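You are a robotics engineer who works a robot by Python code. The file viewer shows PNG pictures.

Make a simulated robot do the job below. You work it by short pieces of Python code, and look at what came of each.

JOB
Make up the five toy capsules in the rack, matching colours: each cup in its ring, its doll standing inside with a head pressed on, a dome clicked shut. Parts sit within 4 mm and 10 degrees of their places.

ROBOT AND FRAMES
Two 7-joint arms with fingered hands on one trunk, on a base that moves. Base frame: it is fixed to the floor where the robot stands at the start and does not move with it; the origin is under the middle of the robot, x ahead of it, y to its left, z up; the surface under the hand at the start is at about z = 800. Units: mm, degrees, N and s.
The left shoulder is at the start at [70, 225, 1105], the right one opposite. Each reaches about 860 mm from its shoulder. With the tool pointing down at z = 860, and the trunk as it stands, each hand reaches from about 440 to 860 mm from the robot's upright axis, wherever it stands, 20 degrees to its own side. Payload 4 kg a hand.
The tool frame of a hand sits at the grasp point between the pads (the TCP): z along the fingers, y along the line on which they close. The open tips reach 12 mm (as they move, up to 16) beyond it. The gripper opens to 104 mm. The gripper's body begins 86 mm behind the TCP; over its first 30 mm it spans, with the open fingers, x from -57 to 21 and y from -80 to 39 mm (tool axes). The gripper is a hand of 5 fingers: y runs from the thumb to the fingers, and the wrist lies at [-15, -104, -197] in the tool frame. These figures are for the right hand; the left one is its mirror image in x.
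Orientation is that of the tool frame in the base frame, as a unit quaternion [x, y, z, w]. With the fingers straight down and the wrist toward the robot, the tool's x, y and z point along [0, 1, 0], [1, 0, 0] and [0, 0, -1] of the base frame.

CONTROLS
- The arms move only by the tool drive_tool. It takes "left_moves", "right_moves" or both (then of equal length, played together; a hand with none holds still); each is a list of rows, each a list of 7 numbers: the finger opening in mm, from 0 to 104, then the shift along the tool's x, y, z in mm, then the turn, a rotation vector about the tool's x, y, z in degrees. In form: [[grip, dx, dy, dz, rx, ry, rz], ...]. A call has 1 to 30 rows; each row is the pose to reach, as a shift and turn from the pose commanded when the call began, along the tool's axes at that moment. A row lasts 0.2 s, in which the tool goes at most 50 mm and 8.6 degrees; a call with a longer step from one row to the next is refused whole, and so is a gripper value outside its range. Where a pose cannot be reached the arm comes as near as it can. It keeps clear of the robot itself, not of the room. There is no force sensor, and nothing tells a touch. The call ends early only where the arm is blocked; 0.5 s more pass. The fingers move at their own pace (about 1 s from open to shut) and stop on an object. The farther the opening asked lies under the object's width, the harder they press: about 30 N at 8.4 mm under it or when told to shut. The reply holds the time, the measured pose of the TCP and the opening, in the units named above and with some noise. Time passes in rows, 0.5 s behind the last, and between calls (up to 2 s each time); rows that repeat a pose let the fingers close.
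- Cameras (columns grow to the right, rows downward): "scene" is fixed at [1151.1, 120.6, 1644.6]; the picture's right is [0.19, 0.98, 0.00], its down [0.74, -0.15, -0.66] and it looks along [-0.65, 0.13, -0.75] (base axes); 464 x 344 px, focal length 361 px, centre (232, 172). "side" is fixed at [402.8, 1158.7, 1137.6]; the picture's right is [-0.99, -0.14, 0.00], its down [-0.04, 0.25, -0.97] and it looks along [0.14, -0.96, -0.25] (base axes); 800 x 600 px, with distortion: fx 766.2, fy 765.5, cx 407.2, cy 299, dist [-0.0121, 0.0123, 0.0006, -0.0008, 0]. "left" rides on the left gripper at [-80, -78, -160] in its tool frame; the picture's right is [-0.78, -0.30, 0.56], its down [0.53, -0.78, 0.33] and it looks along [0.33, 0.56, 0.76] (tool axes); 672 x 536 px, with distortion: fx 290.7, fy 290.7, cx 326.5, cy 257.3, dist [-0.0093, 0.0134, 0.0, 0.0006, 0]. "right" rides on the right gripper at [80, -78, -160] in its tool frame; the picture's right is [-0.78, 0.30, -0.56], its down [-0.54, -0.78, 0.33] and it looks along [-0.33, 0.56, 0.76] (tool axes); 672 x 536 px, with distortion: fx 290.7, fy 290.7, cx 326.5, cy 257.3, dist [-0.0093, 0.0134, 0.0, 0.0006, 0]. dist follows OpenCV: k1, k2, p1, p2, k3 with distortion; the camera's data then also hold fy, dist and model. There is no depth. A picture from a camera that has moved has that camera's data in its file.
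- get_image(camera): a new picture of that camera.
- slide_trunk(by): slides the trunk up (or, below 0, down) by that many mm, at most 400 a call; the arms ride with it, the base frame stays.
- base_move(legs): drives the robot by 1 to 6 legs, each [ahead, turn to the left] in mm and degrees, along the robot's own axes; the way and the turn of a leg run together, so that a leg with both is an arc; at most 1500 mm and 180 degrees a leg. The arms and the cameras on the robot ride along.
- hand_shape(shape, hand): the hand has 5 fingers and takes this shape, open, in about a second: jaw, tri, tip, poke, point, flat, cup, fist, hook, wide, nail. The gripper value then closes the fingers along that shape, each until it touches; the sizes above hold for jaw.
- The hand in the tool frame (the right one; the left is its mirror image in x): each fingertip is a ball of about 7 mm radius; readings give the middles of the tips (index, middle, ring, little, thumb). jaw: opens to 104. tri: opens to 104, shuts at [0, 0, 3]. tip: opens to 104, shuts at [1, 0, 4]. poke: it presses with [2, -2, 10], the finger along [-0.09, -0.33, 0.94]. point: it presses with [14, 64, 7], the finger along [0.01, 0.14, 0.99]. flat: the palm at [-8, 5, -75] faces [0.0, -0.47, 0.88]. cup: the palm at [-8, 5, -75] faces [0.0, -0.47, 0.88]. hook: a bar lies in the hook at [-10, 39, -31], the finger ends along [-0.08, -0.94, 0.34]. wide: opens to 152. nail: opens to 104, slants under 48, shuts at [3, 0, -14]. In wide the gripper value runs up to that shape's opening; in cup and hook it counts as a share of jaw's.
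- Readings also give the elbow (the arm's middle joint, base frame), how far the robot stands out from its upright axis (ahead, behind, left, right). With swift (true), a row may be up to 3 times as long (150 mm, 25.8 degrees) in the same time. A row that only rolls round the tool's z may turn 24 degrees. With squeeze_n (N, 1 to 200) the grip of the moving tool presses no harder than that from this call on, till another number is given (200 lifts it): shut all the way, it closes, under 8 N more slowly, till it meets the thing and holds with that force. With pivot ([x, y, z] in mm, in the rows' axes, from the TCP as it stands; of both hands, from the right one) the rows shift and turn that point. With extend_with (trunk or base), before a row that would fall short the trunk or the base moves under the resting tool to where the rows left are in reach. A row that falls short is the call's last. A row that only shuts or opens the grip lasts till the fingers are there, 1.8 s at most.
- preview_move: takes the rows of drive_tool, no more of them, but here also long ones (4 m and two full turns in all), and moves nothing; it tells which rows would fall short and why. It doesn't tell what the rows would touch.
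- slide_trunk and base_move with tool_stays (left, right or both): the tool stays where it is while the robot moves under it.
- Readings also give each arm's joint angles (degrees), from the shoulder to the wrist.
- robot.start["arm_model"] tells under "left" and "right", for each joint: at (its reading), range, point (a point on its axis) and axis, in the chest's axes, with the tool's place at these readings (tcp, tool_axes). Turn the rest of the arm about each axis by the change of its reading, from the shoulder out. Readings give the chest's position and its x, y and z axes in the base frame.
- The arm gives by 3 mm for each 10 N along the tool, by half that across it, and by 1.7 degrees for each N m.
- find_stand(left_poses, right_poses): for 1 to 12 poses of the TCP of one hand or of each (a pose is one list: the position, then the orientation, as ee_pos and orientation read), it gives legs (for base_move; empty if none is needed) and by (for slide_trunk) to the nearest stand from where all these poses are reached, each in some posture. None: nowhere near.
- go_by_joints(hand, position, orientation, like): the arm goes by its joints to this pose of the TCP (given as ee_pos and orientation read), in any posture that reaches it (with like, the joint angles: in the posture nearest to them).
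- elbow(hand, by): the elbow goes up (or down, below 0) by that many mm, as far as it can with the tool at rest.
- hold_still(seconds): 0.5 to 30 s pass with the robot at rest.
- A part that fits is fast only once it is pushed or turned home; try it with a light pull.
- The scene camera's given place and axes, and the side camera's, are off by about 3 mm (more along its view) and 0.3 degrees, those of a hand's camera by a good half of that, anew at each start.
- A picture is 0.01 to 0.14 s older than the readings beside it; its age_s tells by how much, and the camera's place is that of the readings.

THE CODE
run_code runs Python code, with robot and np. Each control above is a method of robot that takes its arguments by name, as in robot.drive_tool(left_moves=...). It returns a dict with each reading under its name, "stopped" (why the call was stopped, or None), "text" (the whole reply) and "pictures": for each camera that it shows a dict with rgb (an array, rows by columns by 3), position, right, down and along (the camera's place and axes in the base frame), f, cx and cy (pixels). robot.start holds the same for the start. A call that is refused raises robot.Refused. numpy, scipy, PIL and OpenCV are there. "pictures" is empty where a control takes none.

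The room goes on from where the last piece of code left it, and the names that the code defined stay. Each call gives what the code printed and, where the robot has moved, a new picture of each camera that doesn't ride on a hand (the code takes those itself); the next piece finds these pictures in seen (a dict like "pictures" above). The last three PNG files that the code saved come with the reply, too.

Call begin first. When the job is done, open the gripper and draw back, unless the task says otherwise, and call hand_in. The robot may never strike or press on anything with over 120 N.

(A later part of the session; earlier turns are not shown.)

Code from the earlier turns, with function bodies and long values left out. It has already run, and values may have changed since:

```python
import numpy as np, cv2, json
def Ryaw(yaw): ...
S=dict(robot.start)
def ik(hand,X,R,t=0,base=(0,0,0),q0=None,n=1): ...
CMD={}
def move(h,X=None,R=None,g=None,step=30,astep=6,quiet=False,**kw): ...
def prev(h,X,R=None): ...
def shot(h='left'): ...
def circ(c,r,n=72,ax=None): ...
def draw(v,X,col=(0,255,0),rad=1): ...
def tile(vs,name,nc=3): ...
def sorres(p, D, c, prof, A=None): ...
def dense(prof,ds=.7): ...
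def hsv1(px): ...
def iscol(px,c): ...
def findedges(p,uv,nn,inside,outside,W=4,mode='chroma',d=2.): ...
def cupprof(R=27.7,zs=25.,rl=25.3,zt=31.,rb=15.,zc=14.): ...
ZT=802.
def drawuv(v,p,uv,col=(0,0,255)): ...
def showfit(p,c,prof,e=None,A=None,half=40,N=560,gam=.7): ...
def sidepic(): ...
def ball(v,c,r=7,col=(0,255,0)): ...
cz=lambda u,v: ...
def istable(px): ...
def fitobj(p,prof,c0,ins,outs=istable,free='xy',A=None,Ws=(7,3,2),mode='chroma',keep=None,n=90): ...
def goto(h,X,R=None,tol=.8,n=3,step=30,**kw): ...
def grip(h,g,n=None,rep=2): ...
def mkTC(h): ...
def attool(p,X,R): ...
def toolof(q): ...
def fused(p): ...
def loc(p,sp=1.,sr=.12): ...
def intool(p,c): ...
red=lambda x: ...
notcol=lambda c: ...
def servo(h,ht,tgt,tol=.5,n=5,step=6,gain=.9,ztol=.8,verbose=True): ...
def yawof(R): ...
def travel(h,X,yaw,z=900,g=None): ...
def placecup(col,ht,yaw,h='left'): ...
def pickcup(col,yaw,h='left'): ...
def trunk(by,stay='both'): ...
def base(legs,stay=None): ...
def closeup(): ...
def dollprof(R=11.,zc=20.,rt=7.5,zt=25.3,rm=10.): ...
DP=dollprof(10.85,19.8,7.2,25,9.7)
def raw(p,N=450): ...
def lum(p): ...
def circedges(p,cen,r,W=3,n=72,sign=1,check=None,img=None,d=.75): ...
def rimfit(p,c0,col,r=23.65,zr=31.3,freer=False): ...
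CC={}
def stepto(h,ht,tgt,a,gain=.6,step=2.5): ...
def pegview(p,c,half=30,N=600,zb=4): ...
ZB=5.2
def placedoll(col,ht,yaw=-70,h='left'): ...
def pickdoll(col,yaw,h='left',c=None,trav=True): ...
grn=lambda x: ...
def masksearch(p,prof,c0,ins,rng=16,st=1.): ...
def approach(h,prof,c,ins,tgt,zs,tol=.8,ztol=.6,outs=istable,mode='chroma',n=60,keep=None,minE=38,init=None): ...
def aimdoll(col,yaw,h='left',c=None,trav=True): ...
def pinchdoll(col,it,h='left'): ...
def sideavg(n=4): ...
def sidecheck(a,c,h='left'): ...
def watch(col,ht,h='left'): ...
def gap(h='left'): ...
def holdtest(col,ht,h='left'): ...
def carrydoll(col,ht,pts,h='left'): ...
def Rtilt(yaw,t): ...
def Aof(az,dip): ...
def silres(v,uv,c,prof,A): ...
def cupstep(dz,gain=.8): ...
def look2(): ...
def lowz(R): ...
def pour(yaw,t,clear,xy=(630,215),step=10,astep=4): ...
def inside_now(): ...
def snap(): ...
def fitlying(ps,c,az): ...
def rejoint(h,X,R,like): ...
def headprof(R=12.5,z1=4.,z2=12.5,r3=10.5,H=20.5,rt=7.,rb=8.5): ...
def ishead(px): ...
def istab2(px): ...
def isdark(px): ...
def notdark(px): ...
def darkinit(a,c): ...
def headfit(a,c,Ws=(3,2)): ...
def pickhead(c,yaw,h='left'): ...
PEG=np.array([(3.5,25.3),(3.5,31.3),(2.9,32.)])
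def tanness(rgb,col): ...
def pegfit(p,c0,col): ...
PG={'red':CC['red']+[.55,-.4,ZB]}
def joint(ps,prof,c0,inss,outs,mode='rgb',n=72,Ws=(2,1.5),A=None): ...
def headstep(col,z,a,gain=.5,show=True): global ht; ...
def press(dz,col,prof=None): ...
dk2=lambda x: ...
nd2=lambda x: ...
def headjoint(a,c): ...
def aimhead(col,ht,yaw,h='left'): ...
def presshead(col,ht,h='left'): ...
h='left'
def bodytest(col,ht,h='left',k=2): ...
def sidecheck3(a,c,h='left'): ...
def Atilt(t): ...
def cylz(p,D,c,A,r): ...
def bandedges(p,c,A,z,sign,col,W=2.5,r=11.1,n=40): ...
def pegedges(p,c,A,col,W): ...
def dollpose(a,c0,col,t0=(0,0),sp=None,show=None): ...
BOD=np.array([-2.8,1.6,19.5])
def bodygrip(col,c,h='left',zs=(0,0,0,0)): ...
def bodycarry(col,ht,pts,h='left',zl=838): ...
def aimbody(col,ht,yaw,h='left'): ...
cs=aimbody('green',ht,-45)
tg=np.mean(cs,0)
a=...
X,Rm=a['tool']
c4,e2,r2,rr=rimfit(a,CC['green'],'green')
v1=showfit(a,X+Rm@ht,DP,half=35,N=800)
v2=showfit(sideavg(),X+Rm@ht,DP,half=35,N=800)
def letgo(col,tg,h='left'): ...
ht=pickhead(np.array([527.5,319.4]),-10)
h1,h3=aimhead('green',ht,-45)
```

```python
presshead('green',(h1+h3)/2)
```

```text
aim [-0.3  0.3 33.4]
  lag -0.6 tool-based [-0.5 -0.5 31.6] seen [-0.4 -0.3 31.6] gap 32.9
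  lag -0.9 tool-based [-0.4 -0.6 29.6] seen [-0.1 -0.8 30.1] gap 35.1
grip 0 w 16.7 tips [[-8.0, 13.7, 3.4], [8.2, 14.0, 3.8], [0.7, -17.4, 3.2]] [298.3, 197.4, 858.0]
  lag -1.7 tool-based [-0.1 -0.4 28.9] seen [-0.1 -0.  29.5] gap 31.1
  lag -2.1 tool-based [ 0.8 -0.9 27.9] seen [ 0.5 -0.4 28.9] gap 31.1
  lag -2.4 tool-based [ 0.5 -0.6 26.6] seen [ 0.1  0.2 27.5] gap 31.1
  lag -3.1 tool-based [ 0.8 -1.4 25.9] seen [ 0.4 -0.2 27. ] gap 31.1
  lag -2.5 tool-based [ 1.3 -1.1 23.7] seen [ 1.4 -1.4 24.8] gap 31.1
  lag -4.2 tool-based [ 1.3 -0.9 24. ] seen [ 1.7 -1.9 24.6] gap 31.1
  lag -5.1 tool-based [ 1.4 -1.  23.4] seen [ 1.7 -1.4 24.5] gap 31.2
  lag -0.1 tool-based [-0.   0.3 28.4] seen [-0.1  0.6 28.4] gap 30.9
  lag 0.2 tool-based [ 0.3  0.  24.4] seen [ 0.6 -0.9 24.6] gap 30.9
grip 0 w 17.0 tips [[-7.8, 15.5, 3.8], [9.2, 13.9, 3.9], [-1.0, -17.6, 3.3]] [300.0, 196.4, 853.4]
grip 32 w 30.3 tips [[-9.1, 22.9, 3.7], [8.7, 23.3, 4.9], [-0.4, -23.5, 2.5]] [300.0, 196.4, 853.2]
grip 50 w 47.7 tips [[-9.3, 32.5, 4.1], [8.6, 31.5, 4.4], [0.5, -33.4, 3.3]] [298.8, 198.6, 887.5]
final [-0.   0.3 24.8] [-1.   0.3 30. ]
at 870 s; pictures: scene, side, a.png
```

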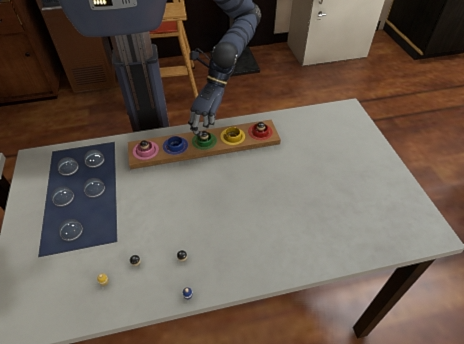

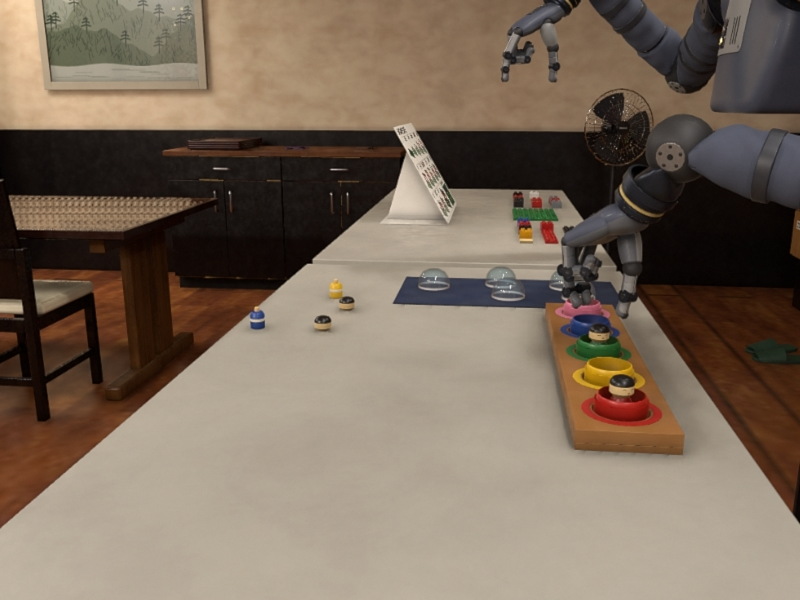

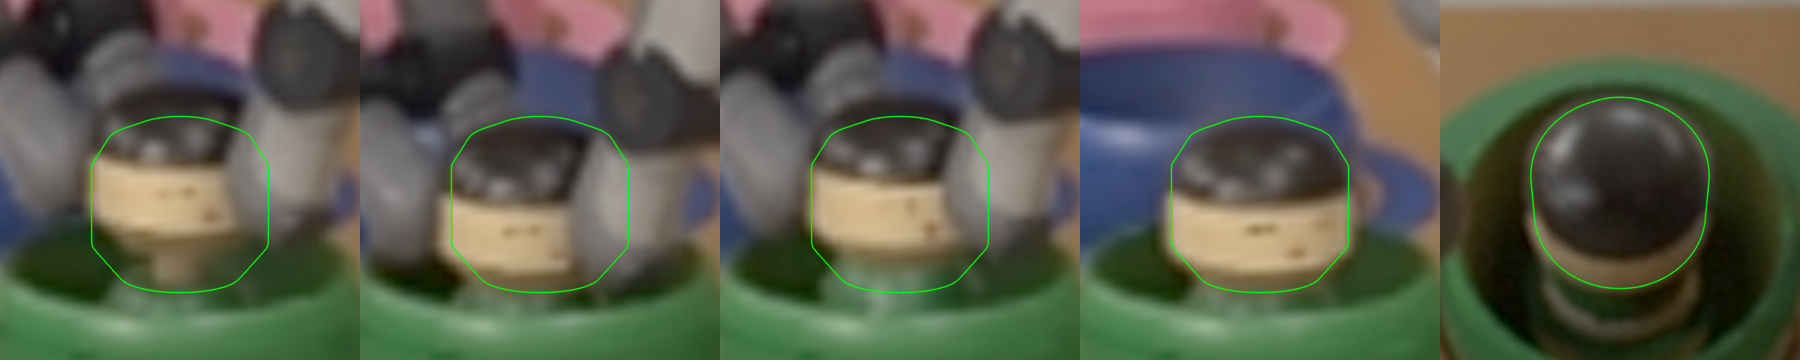

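```python
q0=S['left_joint angles']; print(np.round(q0))
for hd in (-20,-15):
  print('heading',hd)
  for nm,X,yws in (('blue doll',[791,83,821],(-25,-12,0)),('yellow doll',[717,-112,821],(-45,-30,-15)),('head1',[690,80,815],(-30,-12)),('head2',[681,-39,815],(-40,-25)),('blue cup',[299,101,850],(-45,-60,-75)),('yellow cup',[294,291,850],(-45,-60,-75))):
    for yw in yws:
        q,er,mg,el=ik('left',X,Ryaw(yw),t=195,base=(0,0,hd),q0=[10,30,-10,80,45,-60,-20]); print(' ',nm,yw,np.round(q),round(er,1),round(mg),el.round())
```

```text
[-30.  34.  -2. 136.  40. -64. -20.]
heading -20
  blue doll -25 [ 48.  18. -17.  30.  37. -41. -19.] 0.0 28 [ 318.  323. 1105.]
  blue doll -12 [ 47.  20. -28.  36.  28. -41.  10.] 0.0 34 [ 310.  330. 1099.]
  blue doll 0 [ 47.  19. -29.  37.  16. -45.  30.] 0.0 35 [ 311.  323. 1096.]
  yellow doll -45 [ 52.  11. -51.  35.  53. -39. -12.] 0.0 33 [ 337.  272. 1111.]
  yellow doll -30 [ 50.  11. -52.  41.  33. -41.  18.] 0.0 34 [ 329.  272. 1101.]
  yellow doll -15 [ 54.  11. -66.  42.  27. -45.  48.] 0.0 34 [ 340.  272. 1115.]
  head1 -30 [ 24.  26. -17.  70.  33. -52.  -6.] 0.0 49 [ 211.  363. 1035.]
  head1 -12 [ 22.  21. -14.  73.  14. -56.  17.] 0.0 44 [ 206.  337. 1021.]
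  head2 -40 [ 37.  23. -40.  62.  39. -47.   0.] 0.0 46 [ 268.  340. 1062.]
  head2 -25 [ 38.  24. -47.  65.  25. -49.  29.] 0.0 47 [ 271.  345. 1067.]
  blue cup -45 [-28.  61. -37. 138.  -7. -48.  49.] 0.0 6 [   5.  508. 1142.]
  blue cup -60 [-33.  60. -26. 136.  14. -39.  20.] 0.0 8 [  -9.  506. 1145.]
  blue cup -75 [-29.  62. -25. 133.  35. -37.  -6.] 0.0 11 [   7.  513. 1151.]
  yellow cup -45 [ -8.  99. -80. 126. 107.  32. -48.] 0.0 18 [  78.  554. 1333.]
  yellow cup -60 [-19. 101. -66. 123.  89.  26. -38.] 0.0 21 [  93.  552. 1341.]
  yellow cup -75 [ -4. 101. -75. 120.  51.  16. -13.] 0.0 24 [  78.  553. 1342.]
heading -15
  blue doll -25 [ 60.   8.  -0.   7.  25. -33. -32.] 2.9 5 [ 363.  272. 1155.]
  blue doll -12 [ 54.   9. -16.  19.  19. -36.  -1.] 0.0 17 [ 347.  271. 1126.]
  blue doll 0 [ 55.  11. -36.  22.  19. -38.  28.] 0.0 20 [ 346.  275. 1126.]
  yellow doll -45 [ 60.  -1. -60.  14.  70. -33. -26.] 0.0 12 [ 361.  199. 1145.]
  yellow doll -30 [ 54.   1. -50.  28.  35. -37.  10.] 0.0 24 [ 346.  213. 1118.]
  yellow doll -15 [ 55.  -0. -56.  29.  22. -42.  38.] 0.0 23 [ 346.  205. 1119.]
  head1 -30 [ 31.  24. -27.  64.  36. -50.  -4.] 0.0 47 [ 244.  349. 1048.]
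  head1 -12 [ 29.  21. -26.  68.  16. -54.  22.] 0.0 44 [ 238.  333. 1037.]
  head2 -40 [ 42.  17. -45.  55.  41. -45.  -2.] 0.0 40 [ 295.  306. 1072.]
  head2 -25 [ 41.  16. -46.  59.  24. -48.  23.] 0.0 39 [ 290.  300. 1065.]
  blue cup -45 [-27.  53. -32. 136.   3. -49.  31.] 0.0 8 [  -8.  480. 1106.]
  blue cup -60 [-26.  54. -27. 134.  23. -45.   7.] 0.0 10 [  -4.  486. 1111.]
  blue cup -75 [-22.  56. -27. 132.  42. -45. -17.] 0.0 12 [  14.  492. 1114.]
  yellow cup -45 [-26.  99. -55. 126. -66. -28. 127.] 0.0 18 [  96.  553. 1328.]
  yellow cup -60 [-52.  25.  32. 123.  74. -63. -66.] 0.0 14 [-152.  376. 1108.]
  yellow cup -75 [-52.  34.  30. 120.  81. -66. -76.] 0.0 14 [-130.  417. 1120.]
at 870 s; pictures: none, as the robot has not moved
```

```python
travel(h,np.array([480,170]),-20,925,g=42)
base([[0,-20]])
cb=np.array([791,83,ZT])
prev(h,cb+[0,0,110],Ryaw(-15))
travel(h,cb,-15,920,g=42); move(h,np.r_[cb[:2],858],step=15,quiet=True)
blu=lambda x:iscol(x,'blue')
a,c,e,it=approach(h,DP,cb,blu,BOD,[18,18],tol=.7,minE=26)
tile([showfit(a,c,DP,e,half=35,N=700),sidecheck3(a,c)],'a.png',2)
print(it,np.round(S['left_joint angles']),S['left_elbow'])
```

```text
[0.1, 0.3, -20.7] [-1.6, -0.9, 1300.0]
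left [510.6  -4.9 928. ] -40.201878198152585
right [ 238.1 -498.4 1180.3] -0.890742607402849
every row is in reach
left fingertips at the last pose, as now bent (base frame): [[816.0, 67.0, 906.0], [820.0, 85.0, 906.0], [791.0, 109.0, 965.0], [792.0, 121.0, 972.0], [763.0, 91.0, 907.0]]
   [791.2  81.3 802. ] 0.28 46 [-0.3  1.6 53.1]
   [791.5  81.4 802. ] 0.27 45 [-2.1  1.8 37.9]
   [791.6  81.9 802. ] 0.26 46 [-3.2  2.  38.1]
[-3.2  2.  38.1] [ 43.  17.  -7.  43.  18. -49.  -3.] [393.6, 191.0, 1080.4]
at 880 s; pictures: scene, side, a.png
```

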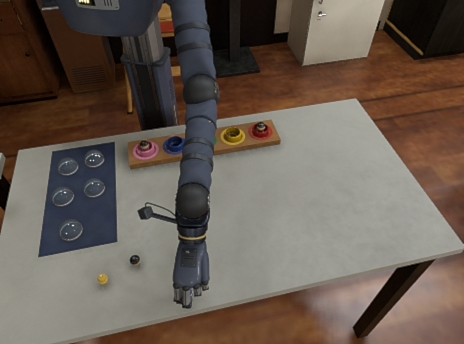

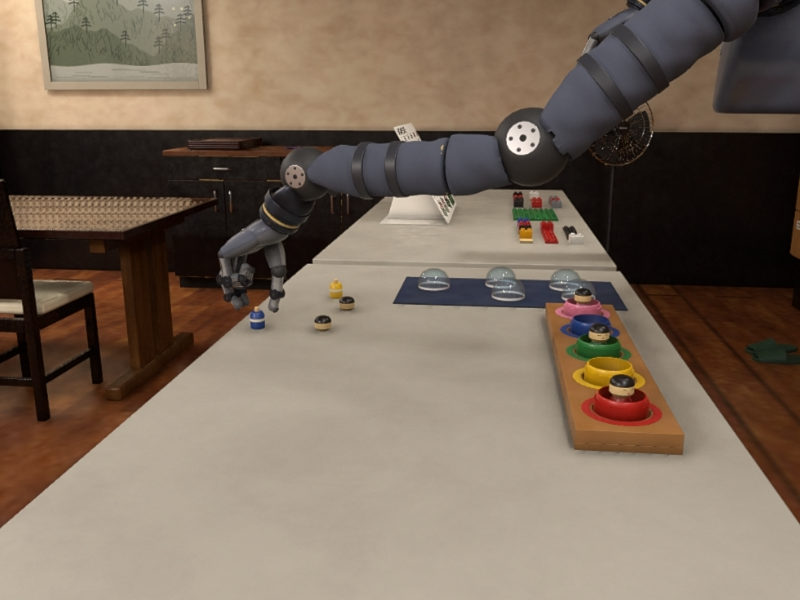

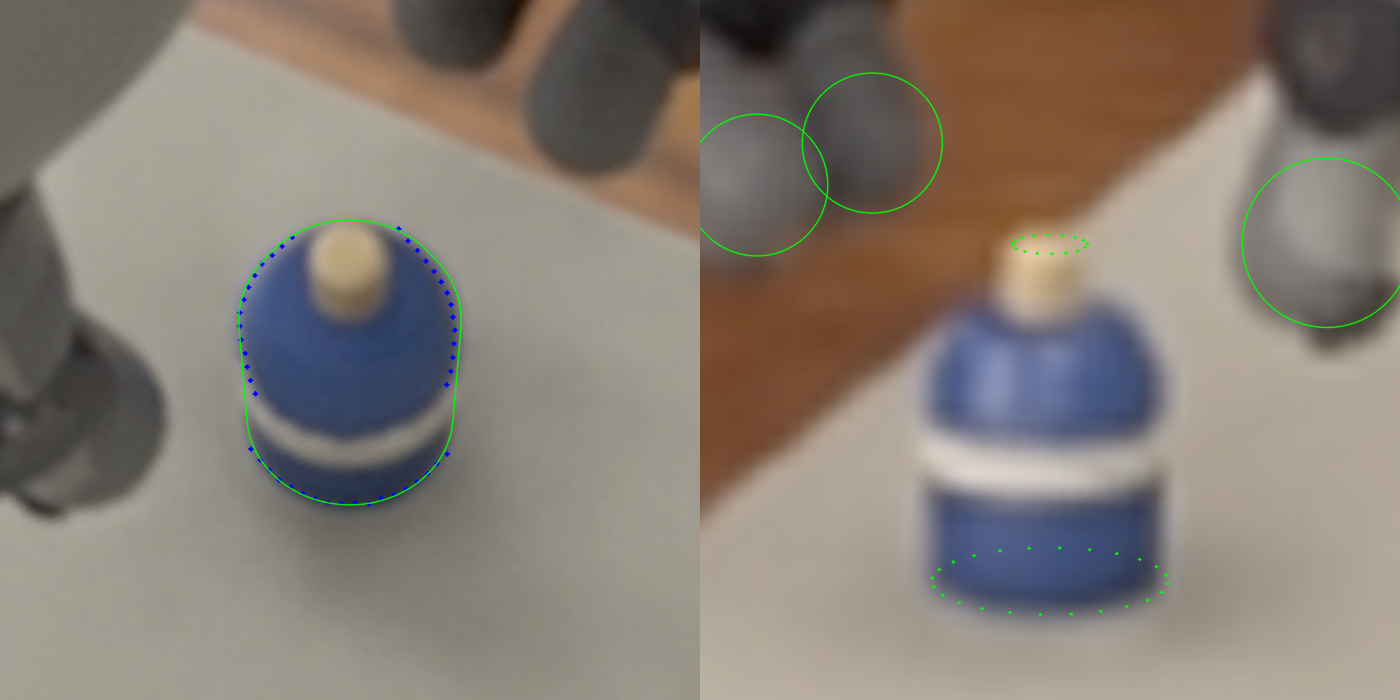

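```python
BOD=np.array([-2.6,1.2,20.0])
ht=bodygrip('blue',c,zs=(7,0,0,0,0))
a=fused(shot(h)); X,R=a['tool']; c,A,t,vs=dollpose(a,X+R@ht,'blue',sp=sideavg(4)); tile(vs,'a.png',2); print(intool(a,c),ht)
```

```text
[791.5  82.  802. ] 0.27 46 [-3.1  1.9 38.1]
   [791.2  82.5 802. ] 0.24 46 [-1.9  1.3 27.3]
   [791.9  82.2 802. ] 0.21 45 [-2.1  2.  20.5]
   [792.   82.4 802. ] 0.24 47 [-2.3  1.9 20.5]
grip 27 w 28.4 tips [[-8.5, 19.8, 3.8], [8.9, 19.6, 4.1], [0.3, -21.1, 2.4]] [791.7, 85.3, 822.2]
grip 0 w 16.2 tips [[-9.4, 16.0, 3.7], [8.6, 12.3, 4.1], [0.0, -15.8, 3.3]] [791.6, 85.3, 822.2]
held [-3.7  1.  20.5] 0.1578311982619097 49 30.6
test [-3.4  0.6 20.5] [ 0.3 -0.4  0. ] 0.22 47 30.6 [[-9.2, 14.8, 3.9], [0.0, -15.8, 3.3]]
  doll [791.1  80.7 805.7] lean [ 0.7 -1.5] side shift [-1.  -0.4] res 0.14 [[23, 30, 9, 10], [42, 26, 14, 10]]
[-3.   0.3 20.5] [-3.4  0.6 20.5]
at 896 s; pictures: scene, side, c.png, a.png
```

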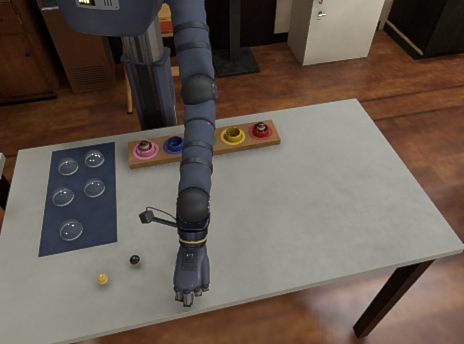

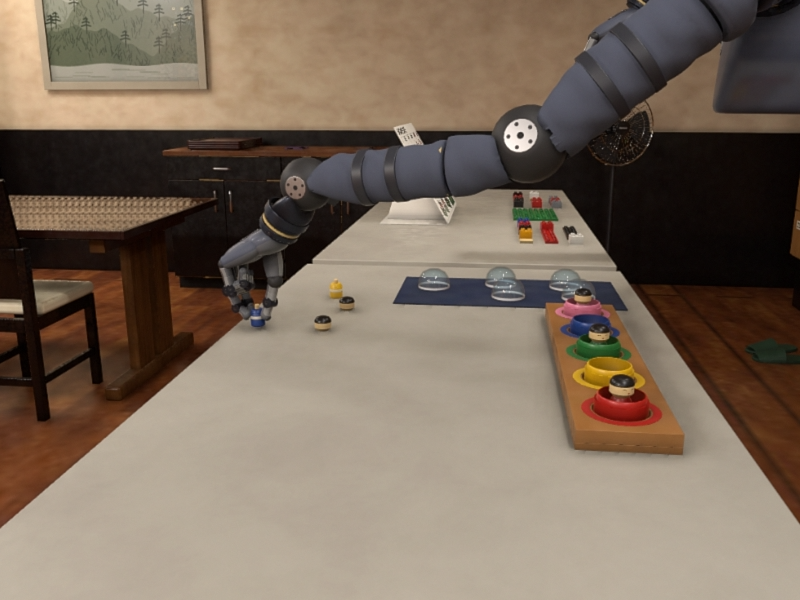

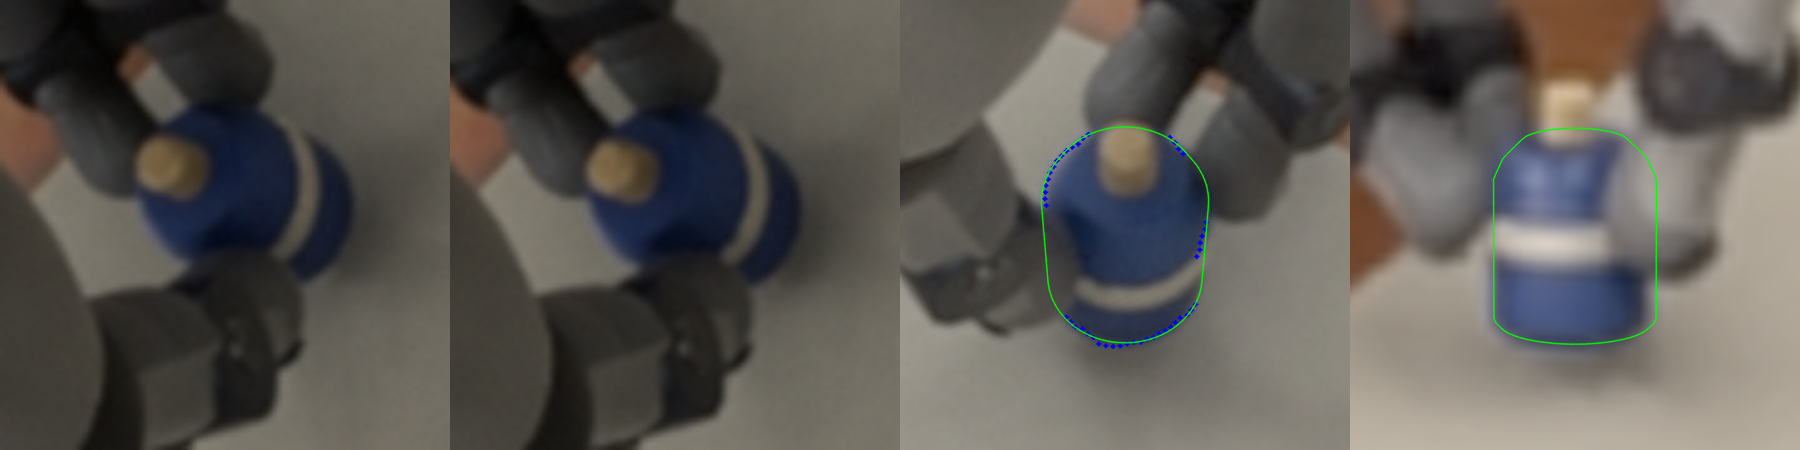

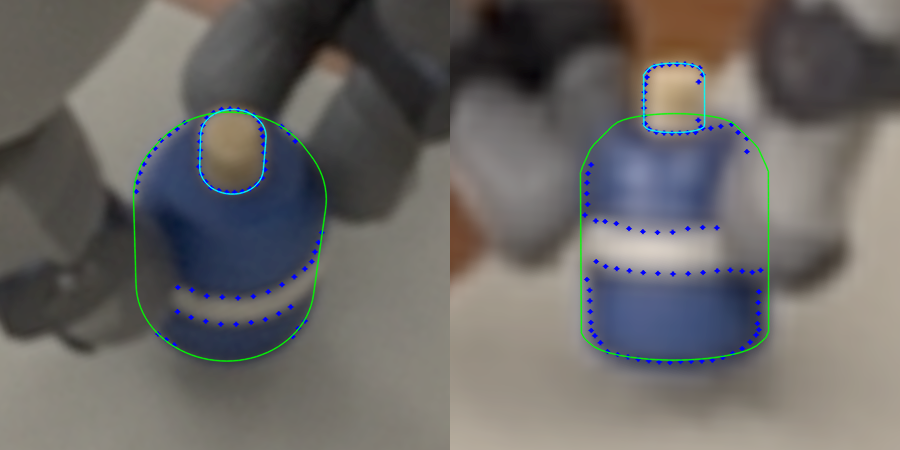

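```python
def lowgo(col,ht,pts,h='left',zl=840):
    move(h,np.r_[CMD[h][0][:2],zl],step=4,quiet=True)
    for x,y,yaw in pts:
        move(h,[x,y,zl],Ryaw(yaw),step=15,astep=4,quiet=True)
        a,h2=watch(col,ht,h); assert gap(h)>28 and np.linalg.norm(h2-ht)<1.5; ht=h2
    return ht
ht=lowgo('blue',ht,[(735,165,-15),(590,160,-25),(500,-10,-50)])
move(h,np.r_[CMD[h][0][:2],850],step=4,quiet=True)
base([[0,20]])
a,ht2=watch('blue',ht); print(ht2-ht); assert gap()>28 and np.linalg.norm(ht2-ht)<1.5
ht=bodycarry('blue',ht2,[(410,130,-45)],zl=845)
a=loc(shot(h)); X,R=a['tool']; c,A,t,vs=dollpose(a,X+R@ht,'blue',sp=sideavg(4)); tile(vs,'a.png',2); print(intool(a,c),ht)
```

```text
in tool [-3.1  0.8 20.5] w 13.5 [[-9.2, 14.8, 3.9], [0.0, -15.8, 3.3]] z 839.3
   in tool [-3.1  0.9 20.5] w 13.5 [[-9.2, 14.8, 3.9], [0.0, -15.8, 3.3]] z 841.3
   in tool [-3.1  0.7 20.5] w 13.5 [[-9.2, 14.8, 3.9], [0.0, -15.8, 3.3]] z 841.5
[0.2, -2.2, -1.5] [0.1, 0.6, 1298.2]
left [474.5 155.3 849.7] -30.766398582381733
right [ 389.8 -389.5 1179.9] 18.5519475715375
   in tool [-3.   1.1 20.5] w 13.5 [[-9.2, 14.8, 3.9], [0.0, -15.8, 3.3]] z 849.7
[ 0.1  0.3 -0. ]
   in tool [-3.   1.1 20.5] w 13.5 [[-9.2, 14.8, 3.9], [0.0, -15.8, 3.3]] z 844.8
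   in tool [-2.8  0.9 20.5] w 13.5 [[-9.2, 14.8, 3.9], [0.0, -15.8, 3.3]] z 881.4
[ -2.  27. -19. 121.  34. -72. -13.] [86.2, 367.1, 1005.2]
  doll [408.4 128.8 860.4] lean [-0.9 -0.4] side shift [ 0.2 -1.4] res 0.16 [[35, 30, 9, 10], [33, 30, 13, 8]]
[-2.8  1.1 20.5] [-2.8  0.9 20.5]
at 911 s; pictures: scene, side, a.png
```

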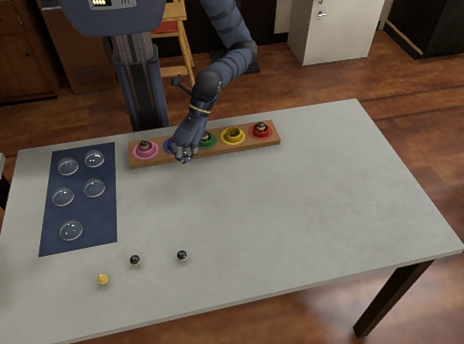

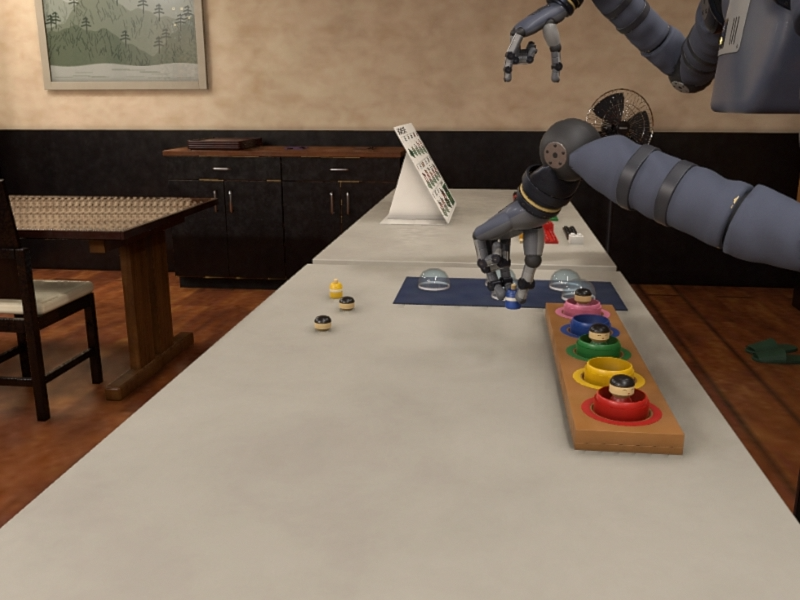

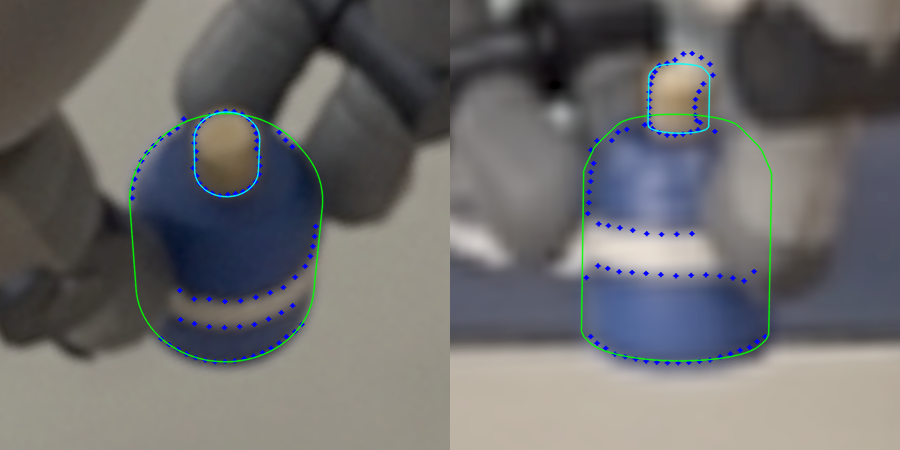

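```python
ht=np.array([-3.1,.7,19.7])
cs=aimbody('blue',ht,-45)
def lowbody(col,ht,cs,zf=18.8,h='left'):
    tg=np.mean(cs,0)
    a=loc(shot(h)); print('lag0',CMD[h][0]-a['tool'][0])
    for z in (20.8,zf): a=stepto(h,ht,tg+[0,0,z],a,gain=.6,step=1.5)
    a=servo(h,ht,tg+[0,0,zf],tol=.55,ztol=.7,n=4,gain=.6,step=1.5)
    X,Rm=a['tool']; print(X+Rm@ht-tg,gap())
    c4,e2,r2,rr=rimfit(a,CC[col],col); print('cup',c4-tg,len(e2),r2)
    v1=showfit(a,X+Rm@ht,DP,half=35,N=800); draw(v1,circ(tg+[0,0,31.3],23.65,40))
    v2=showfit(sideavg(),X+Rm@ht,DP,half=35,N=800); draw(v2,circ(tg+[0,0,31.3],23.65,40))
    tile([v1,v2],'b.png',2); return tg
tg=lowbody('blue',ht,cs,19.0)
```

```text
cup [0.2 0.2 0. ] 51 0.1876169413286059
  servo 0 err [ 1.1 -2.9 14.8] corr [ 0.2  0.7 -0.4]
  servo 1 err [ 1.1 -0.7  0.6] corr [ 0.5  1.1 -0.4]
  servo 2 err [0.3 0.5 0.3] corr [-0.3  1.  -0.5]
cup [0.1 0.3 0. ] 47 0.19823711325411286
  servo 0 err [ 0.3  0.4 13.3] corr [-0.1  0.9 -0.5]
  servo 1 err [ 0.2 -0.9  0.2] corr [-0.3  0.7  0.8]
  servo 2 err [0.4 0.3 0.9] corr [-0.5  0.4 -0.9]
  servo 3 err [ 0.6  0.4 -0.2] corr [-0.3 -0.2  0.4]
  servo 4 err [ 0.5  0.3 -0.3] corr [-0.3 -0.4  0.4]
cup [-0.1  0.2  0. ] 40 0.20302449890798235
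lag0 [-0.8  0.6  0.5]
  step err [-1.1 -0.4  0.2] w 13.5 cmd-tool [0.6 1.1 0.2]
  step err [-0.6  0.4 -0.9] w 13.9 cmd-tool [0.7 0.5 1.2]
  servo 0 err [-0.6  0.4 -0.9] corr [-0.2  0.4 -0.3]
  servo 1 err [-0.6  1.4 -0.2] corr [ 0.2 -0.4  0.8]
  servo 2 err [ 0.4  0.2 -0.2] corr [-0.5  0.7 -0.4]
[ 0.4  0.2 18.8] 30.6
cup [ 0.1 -0.1 -0. ] 33 0.1840645563434667
at 919 s; pictures: scene, side, a.png, b.png
```

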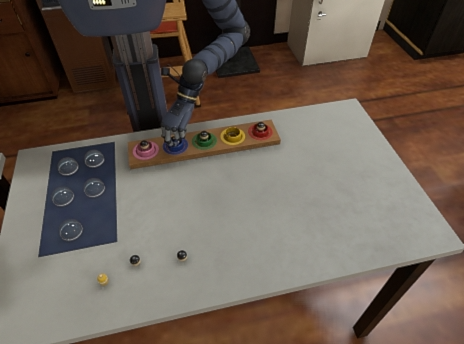

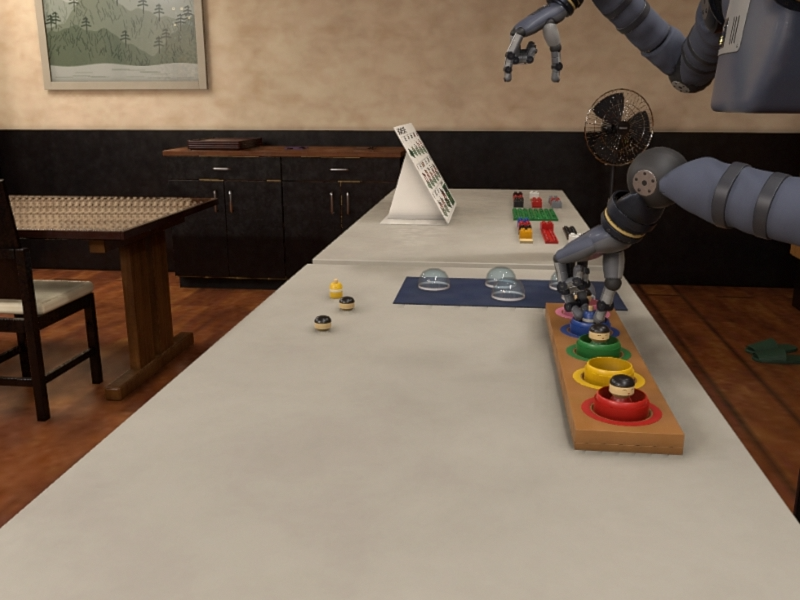

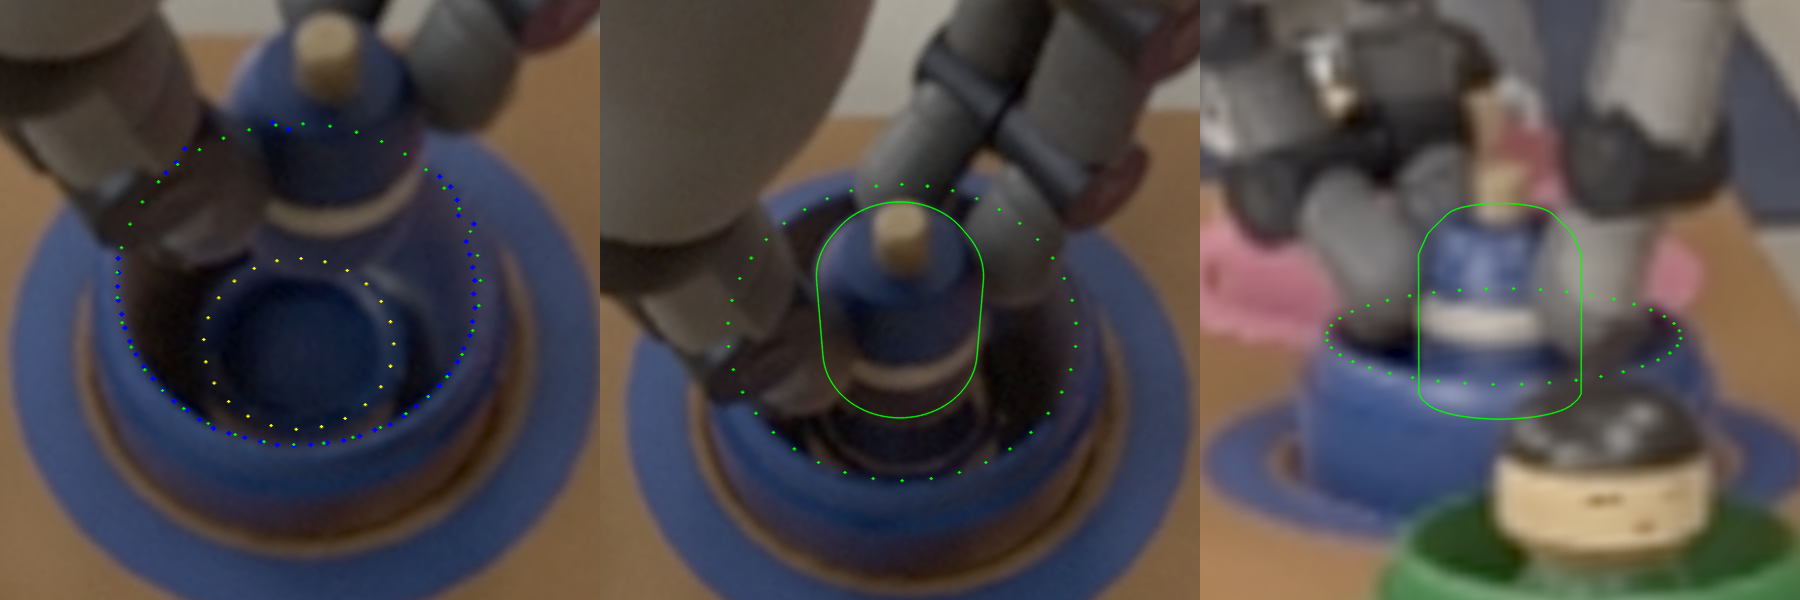

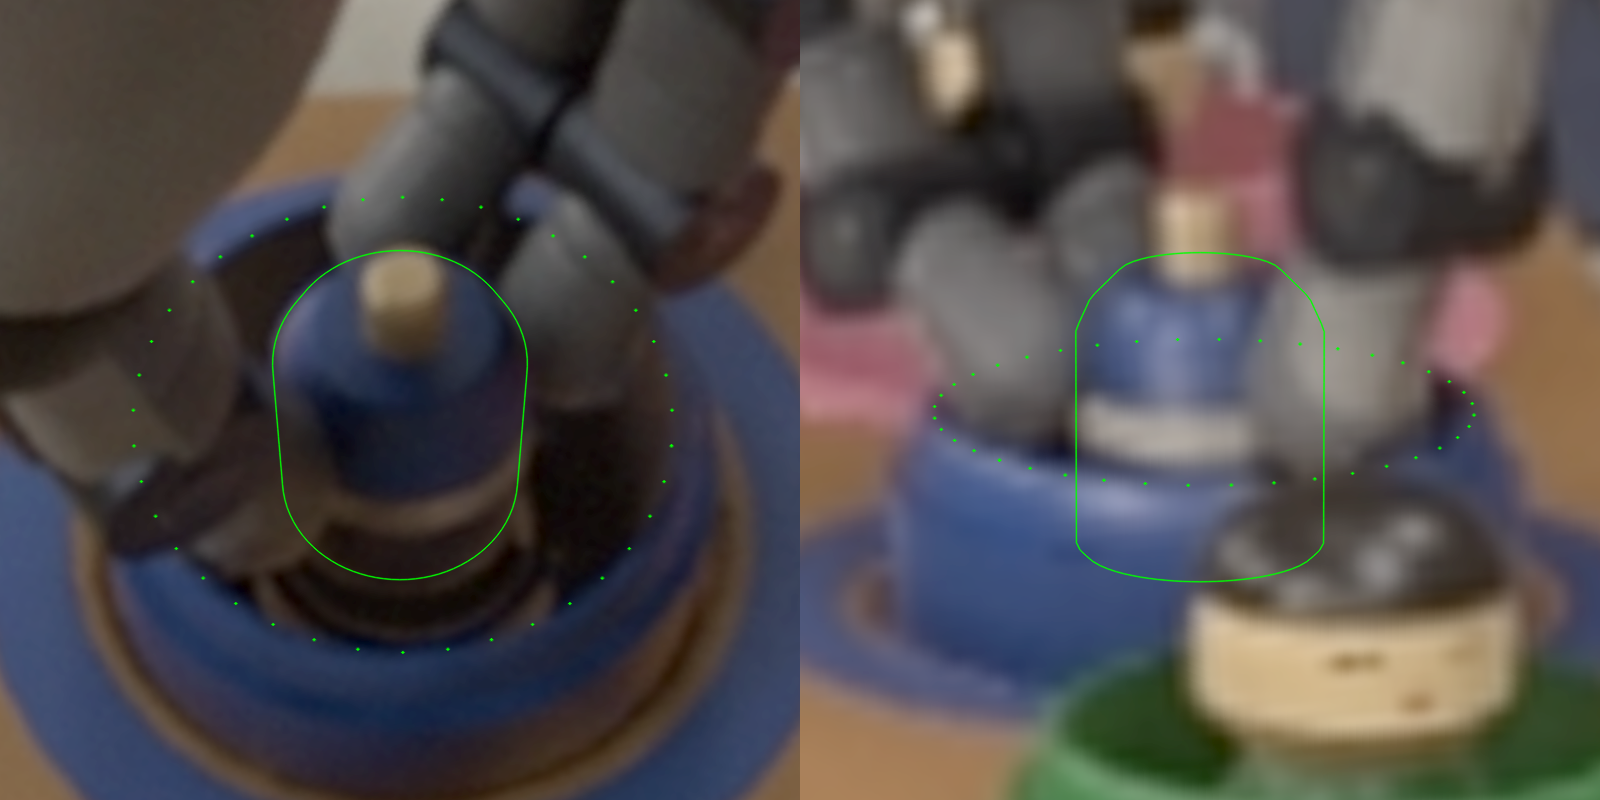

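```python
letgo('blue',tg)
```

```text
grip 0 w 16.0 tips [[-9.2, 14.8, 3.9], [8.9, 12.5, 3.6], [0.2, -16.7, 2.6]] [302.7, 103.9, 848.6]
grip 22.5 w 22.1 tips [[-7.7, 18.1, 4.5], [9.2, 16.6, 2.9], [-0.2, -19.0, 2.4]] [302.9, 103.8, 848.6]
grip 30 w 28.5 tips [[-9.4, 22.5, 3.7], [8.9, 22.3, 3.8], [-0.2, -23.0, 3.4]] [302.4, 104.4, 857.2]
grip 50 w 48.5 tips [[-9.5, 32.5, 4.1], [9.1, 32.1, 3.8], [0.0, -33.3, 3.2]] [302.1, 105.4, 877.3]
peg [-0.2  0.4  5.2] 0.10701903348670466 33 cup [ 0.3 -0.4  0. ]
at 926 s; pictures: scene, side, b.png
```

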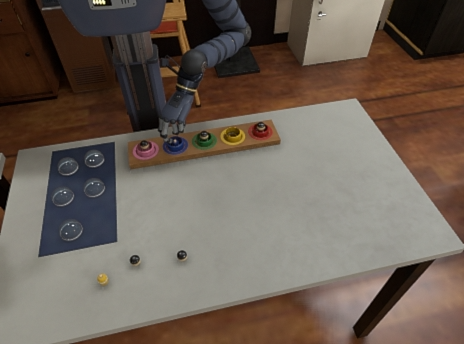

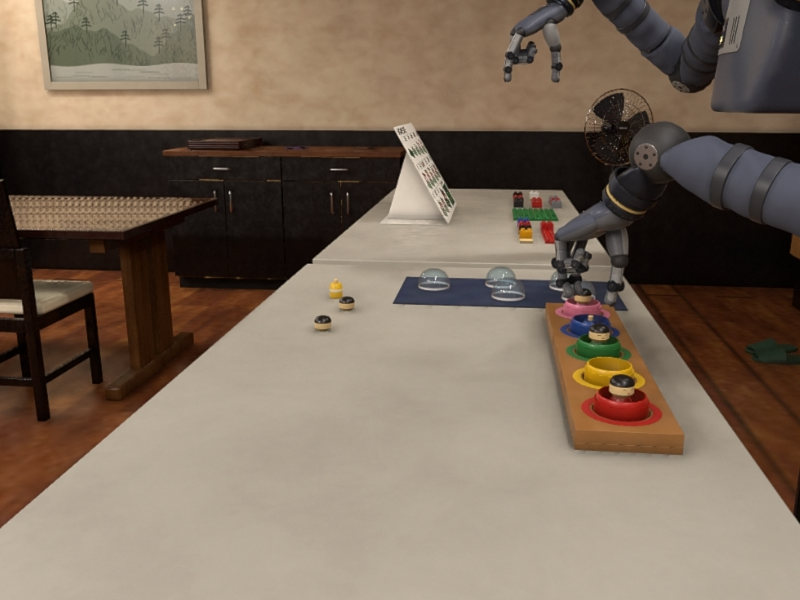

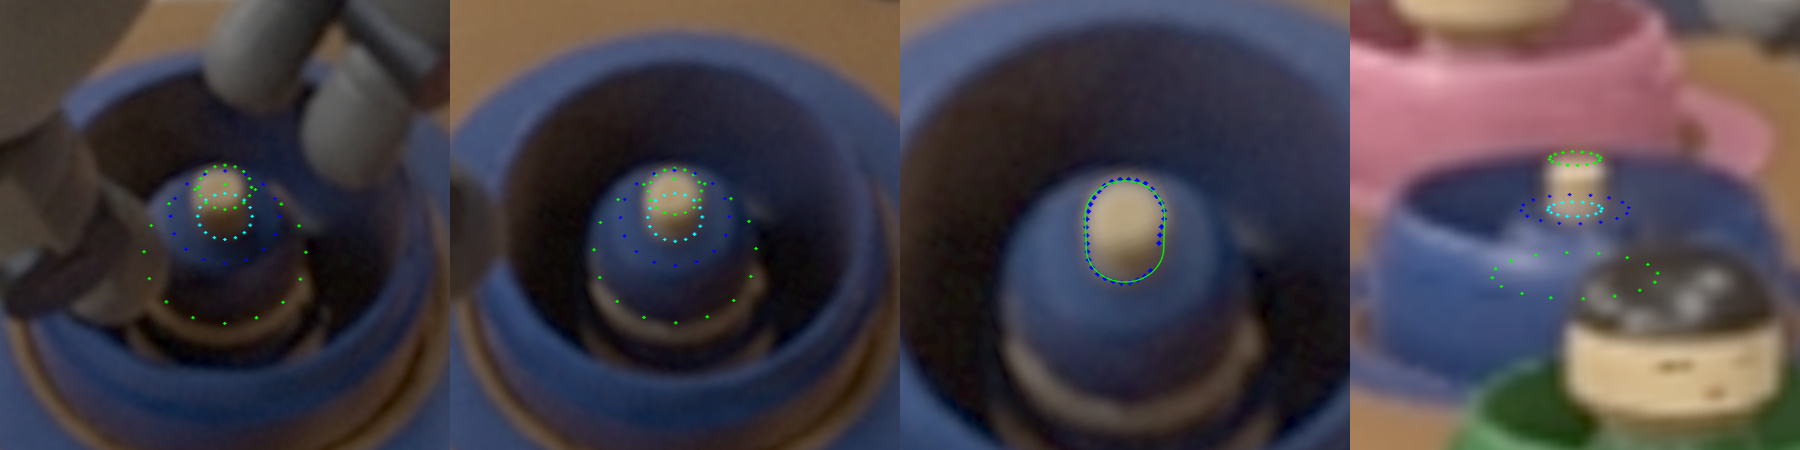

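```python
for yw in (-25,-15,-5):
    q,er,mg,el=ik('left',[690,80,815],Ryaw(yw),t=195,base=(0,0,-1.5),q0=[30,20,-10,50,45,-50,-20]); print(yw,np.round(q),round(er,1),round(mg))
q,er,mg,el=ik('left',[690,80,815],Ryaw(-15),t=195,base=(0,0,-1.5),q0=[30,20,-10,50,45,-50,-20])
assert er<.5 and mg>20
ht=pickhead(np.array([690.3,80.2]),-15)
move(h,np.r_[CMD[h][0][:2],860],step=15,quiet=True); move(h,[420,110,870],Ryaw(-45),step=20,quiet=True)
h1,h3=aimhead('blue',ht,-45); print(h1,h3)
```

```text
-25 [ 48.  11. -52.  46.  41. -41.   3.] 0.0 34
-15 [ 47.  10. -52.  48.  29. -44.  21.] 0.0 33
-5 [ 49.  10. -59.  49.  23. -47.  40.] 0.0 33
   [690.   79.5 802. ] 0.09 53 [ 0.2  1.1 41.5]
   [690.   79.3 802. ] 0.09 56 [-2.  -0.  25.4]
   [690.1  79.4 802. ] 0.09 53 [-2.2  1.4 13.3]
grip 32 w 32.9 tips [[-9.4, 22.8, 4.6], [8.7, 23.2, 3.4], [-0.3, -23.6, 3.7]] [688.9, 82.8, 814.9]
grip 0 w 20.0 tips [[-8.9, 16.5, 4.4], [8.6, 14.8, 4.3], [0.0, -17.5, 2.6]] [688.9, 82.7, 814.9]
held [-2.9  0.3 13.3] 0.16291400690667 40 34.0
peg [-0.5  0.8  5.2] 0.06863483825520796 -0.09374801512204782 29 cup [-0.  0.  0.]
  servo 0 err [-0.8 -0.2  4.4] corr [-0.   0.5  0.7]
  servo 1 err [-0.   0.   0.8] corr [ 0.1  0.9 -0. ]
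in tool [-2.5  0.2 13.3] [-2.6  0.1 12.9] [32, 23]
[-2.5  0.2 13.3] [-2.6  0.1 12.9]
at 948 s; pictures: scene, side, a.png, b.png
```

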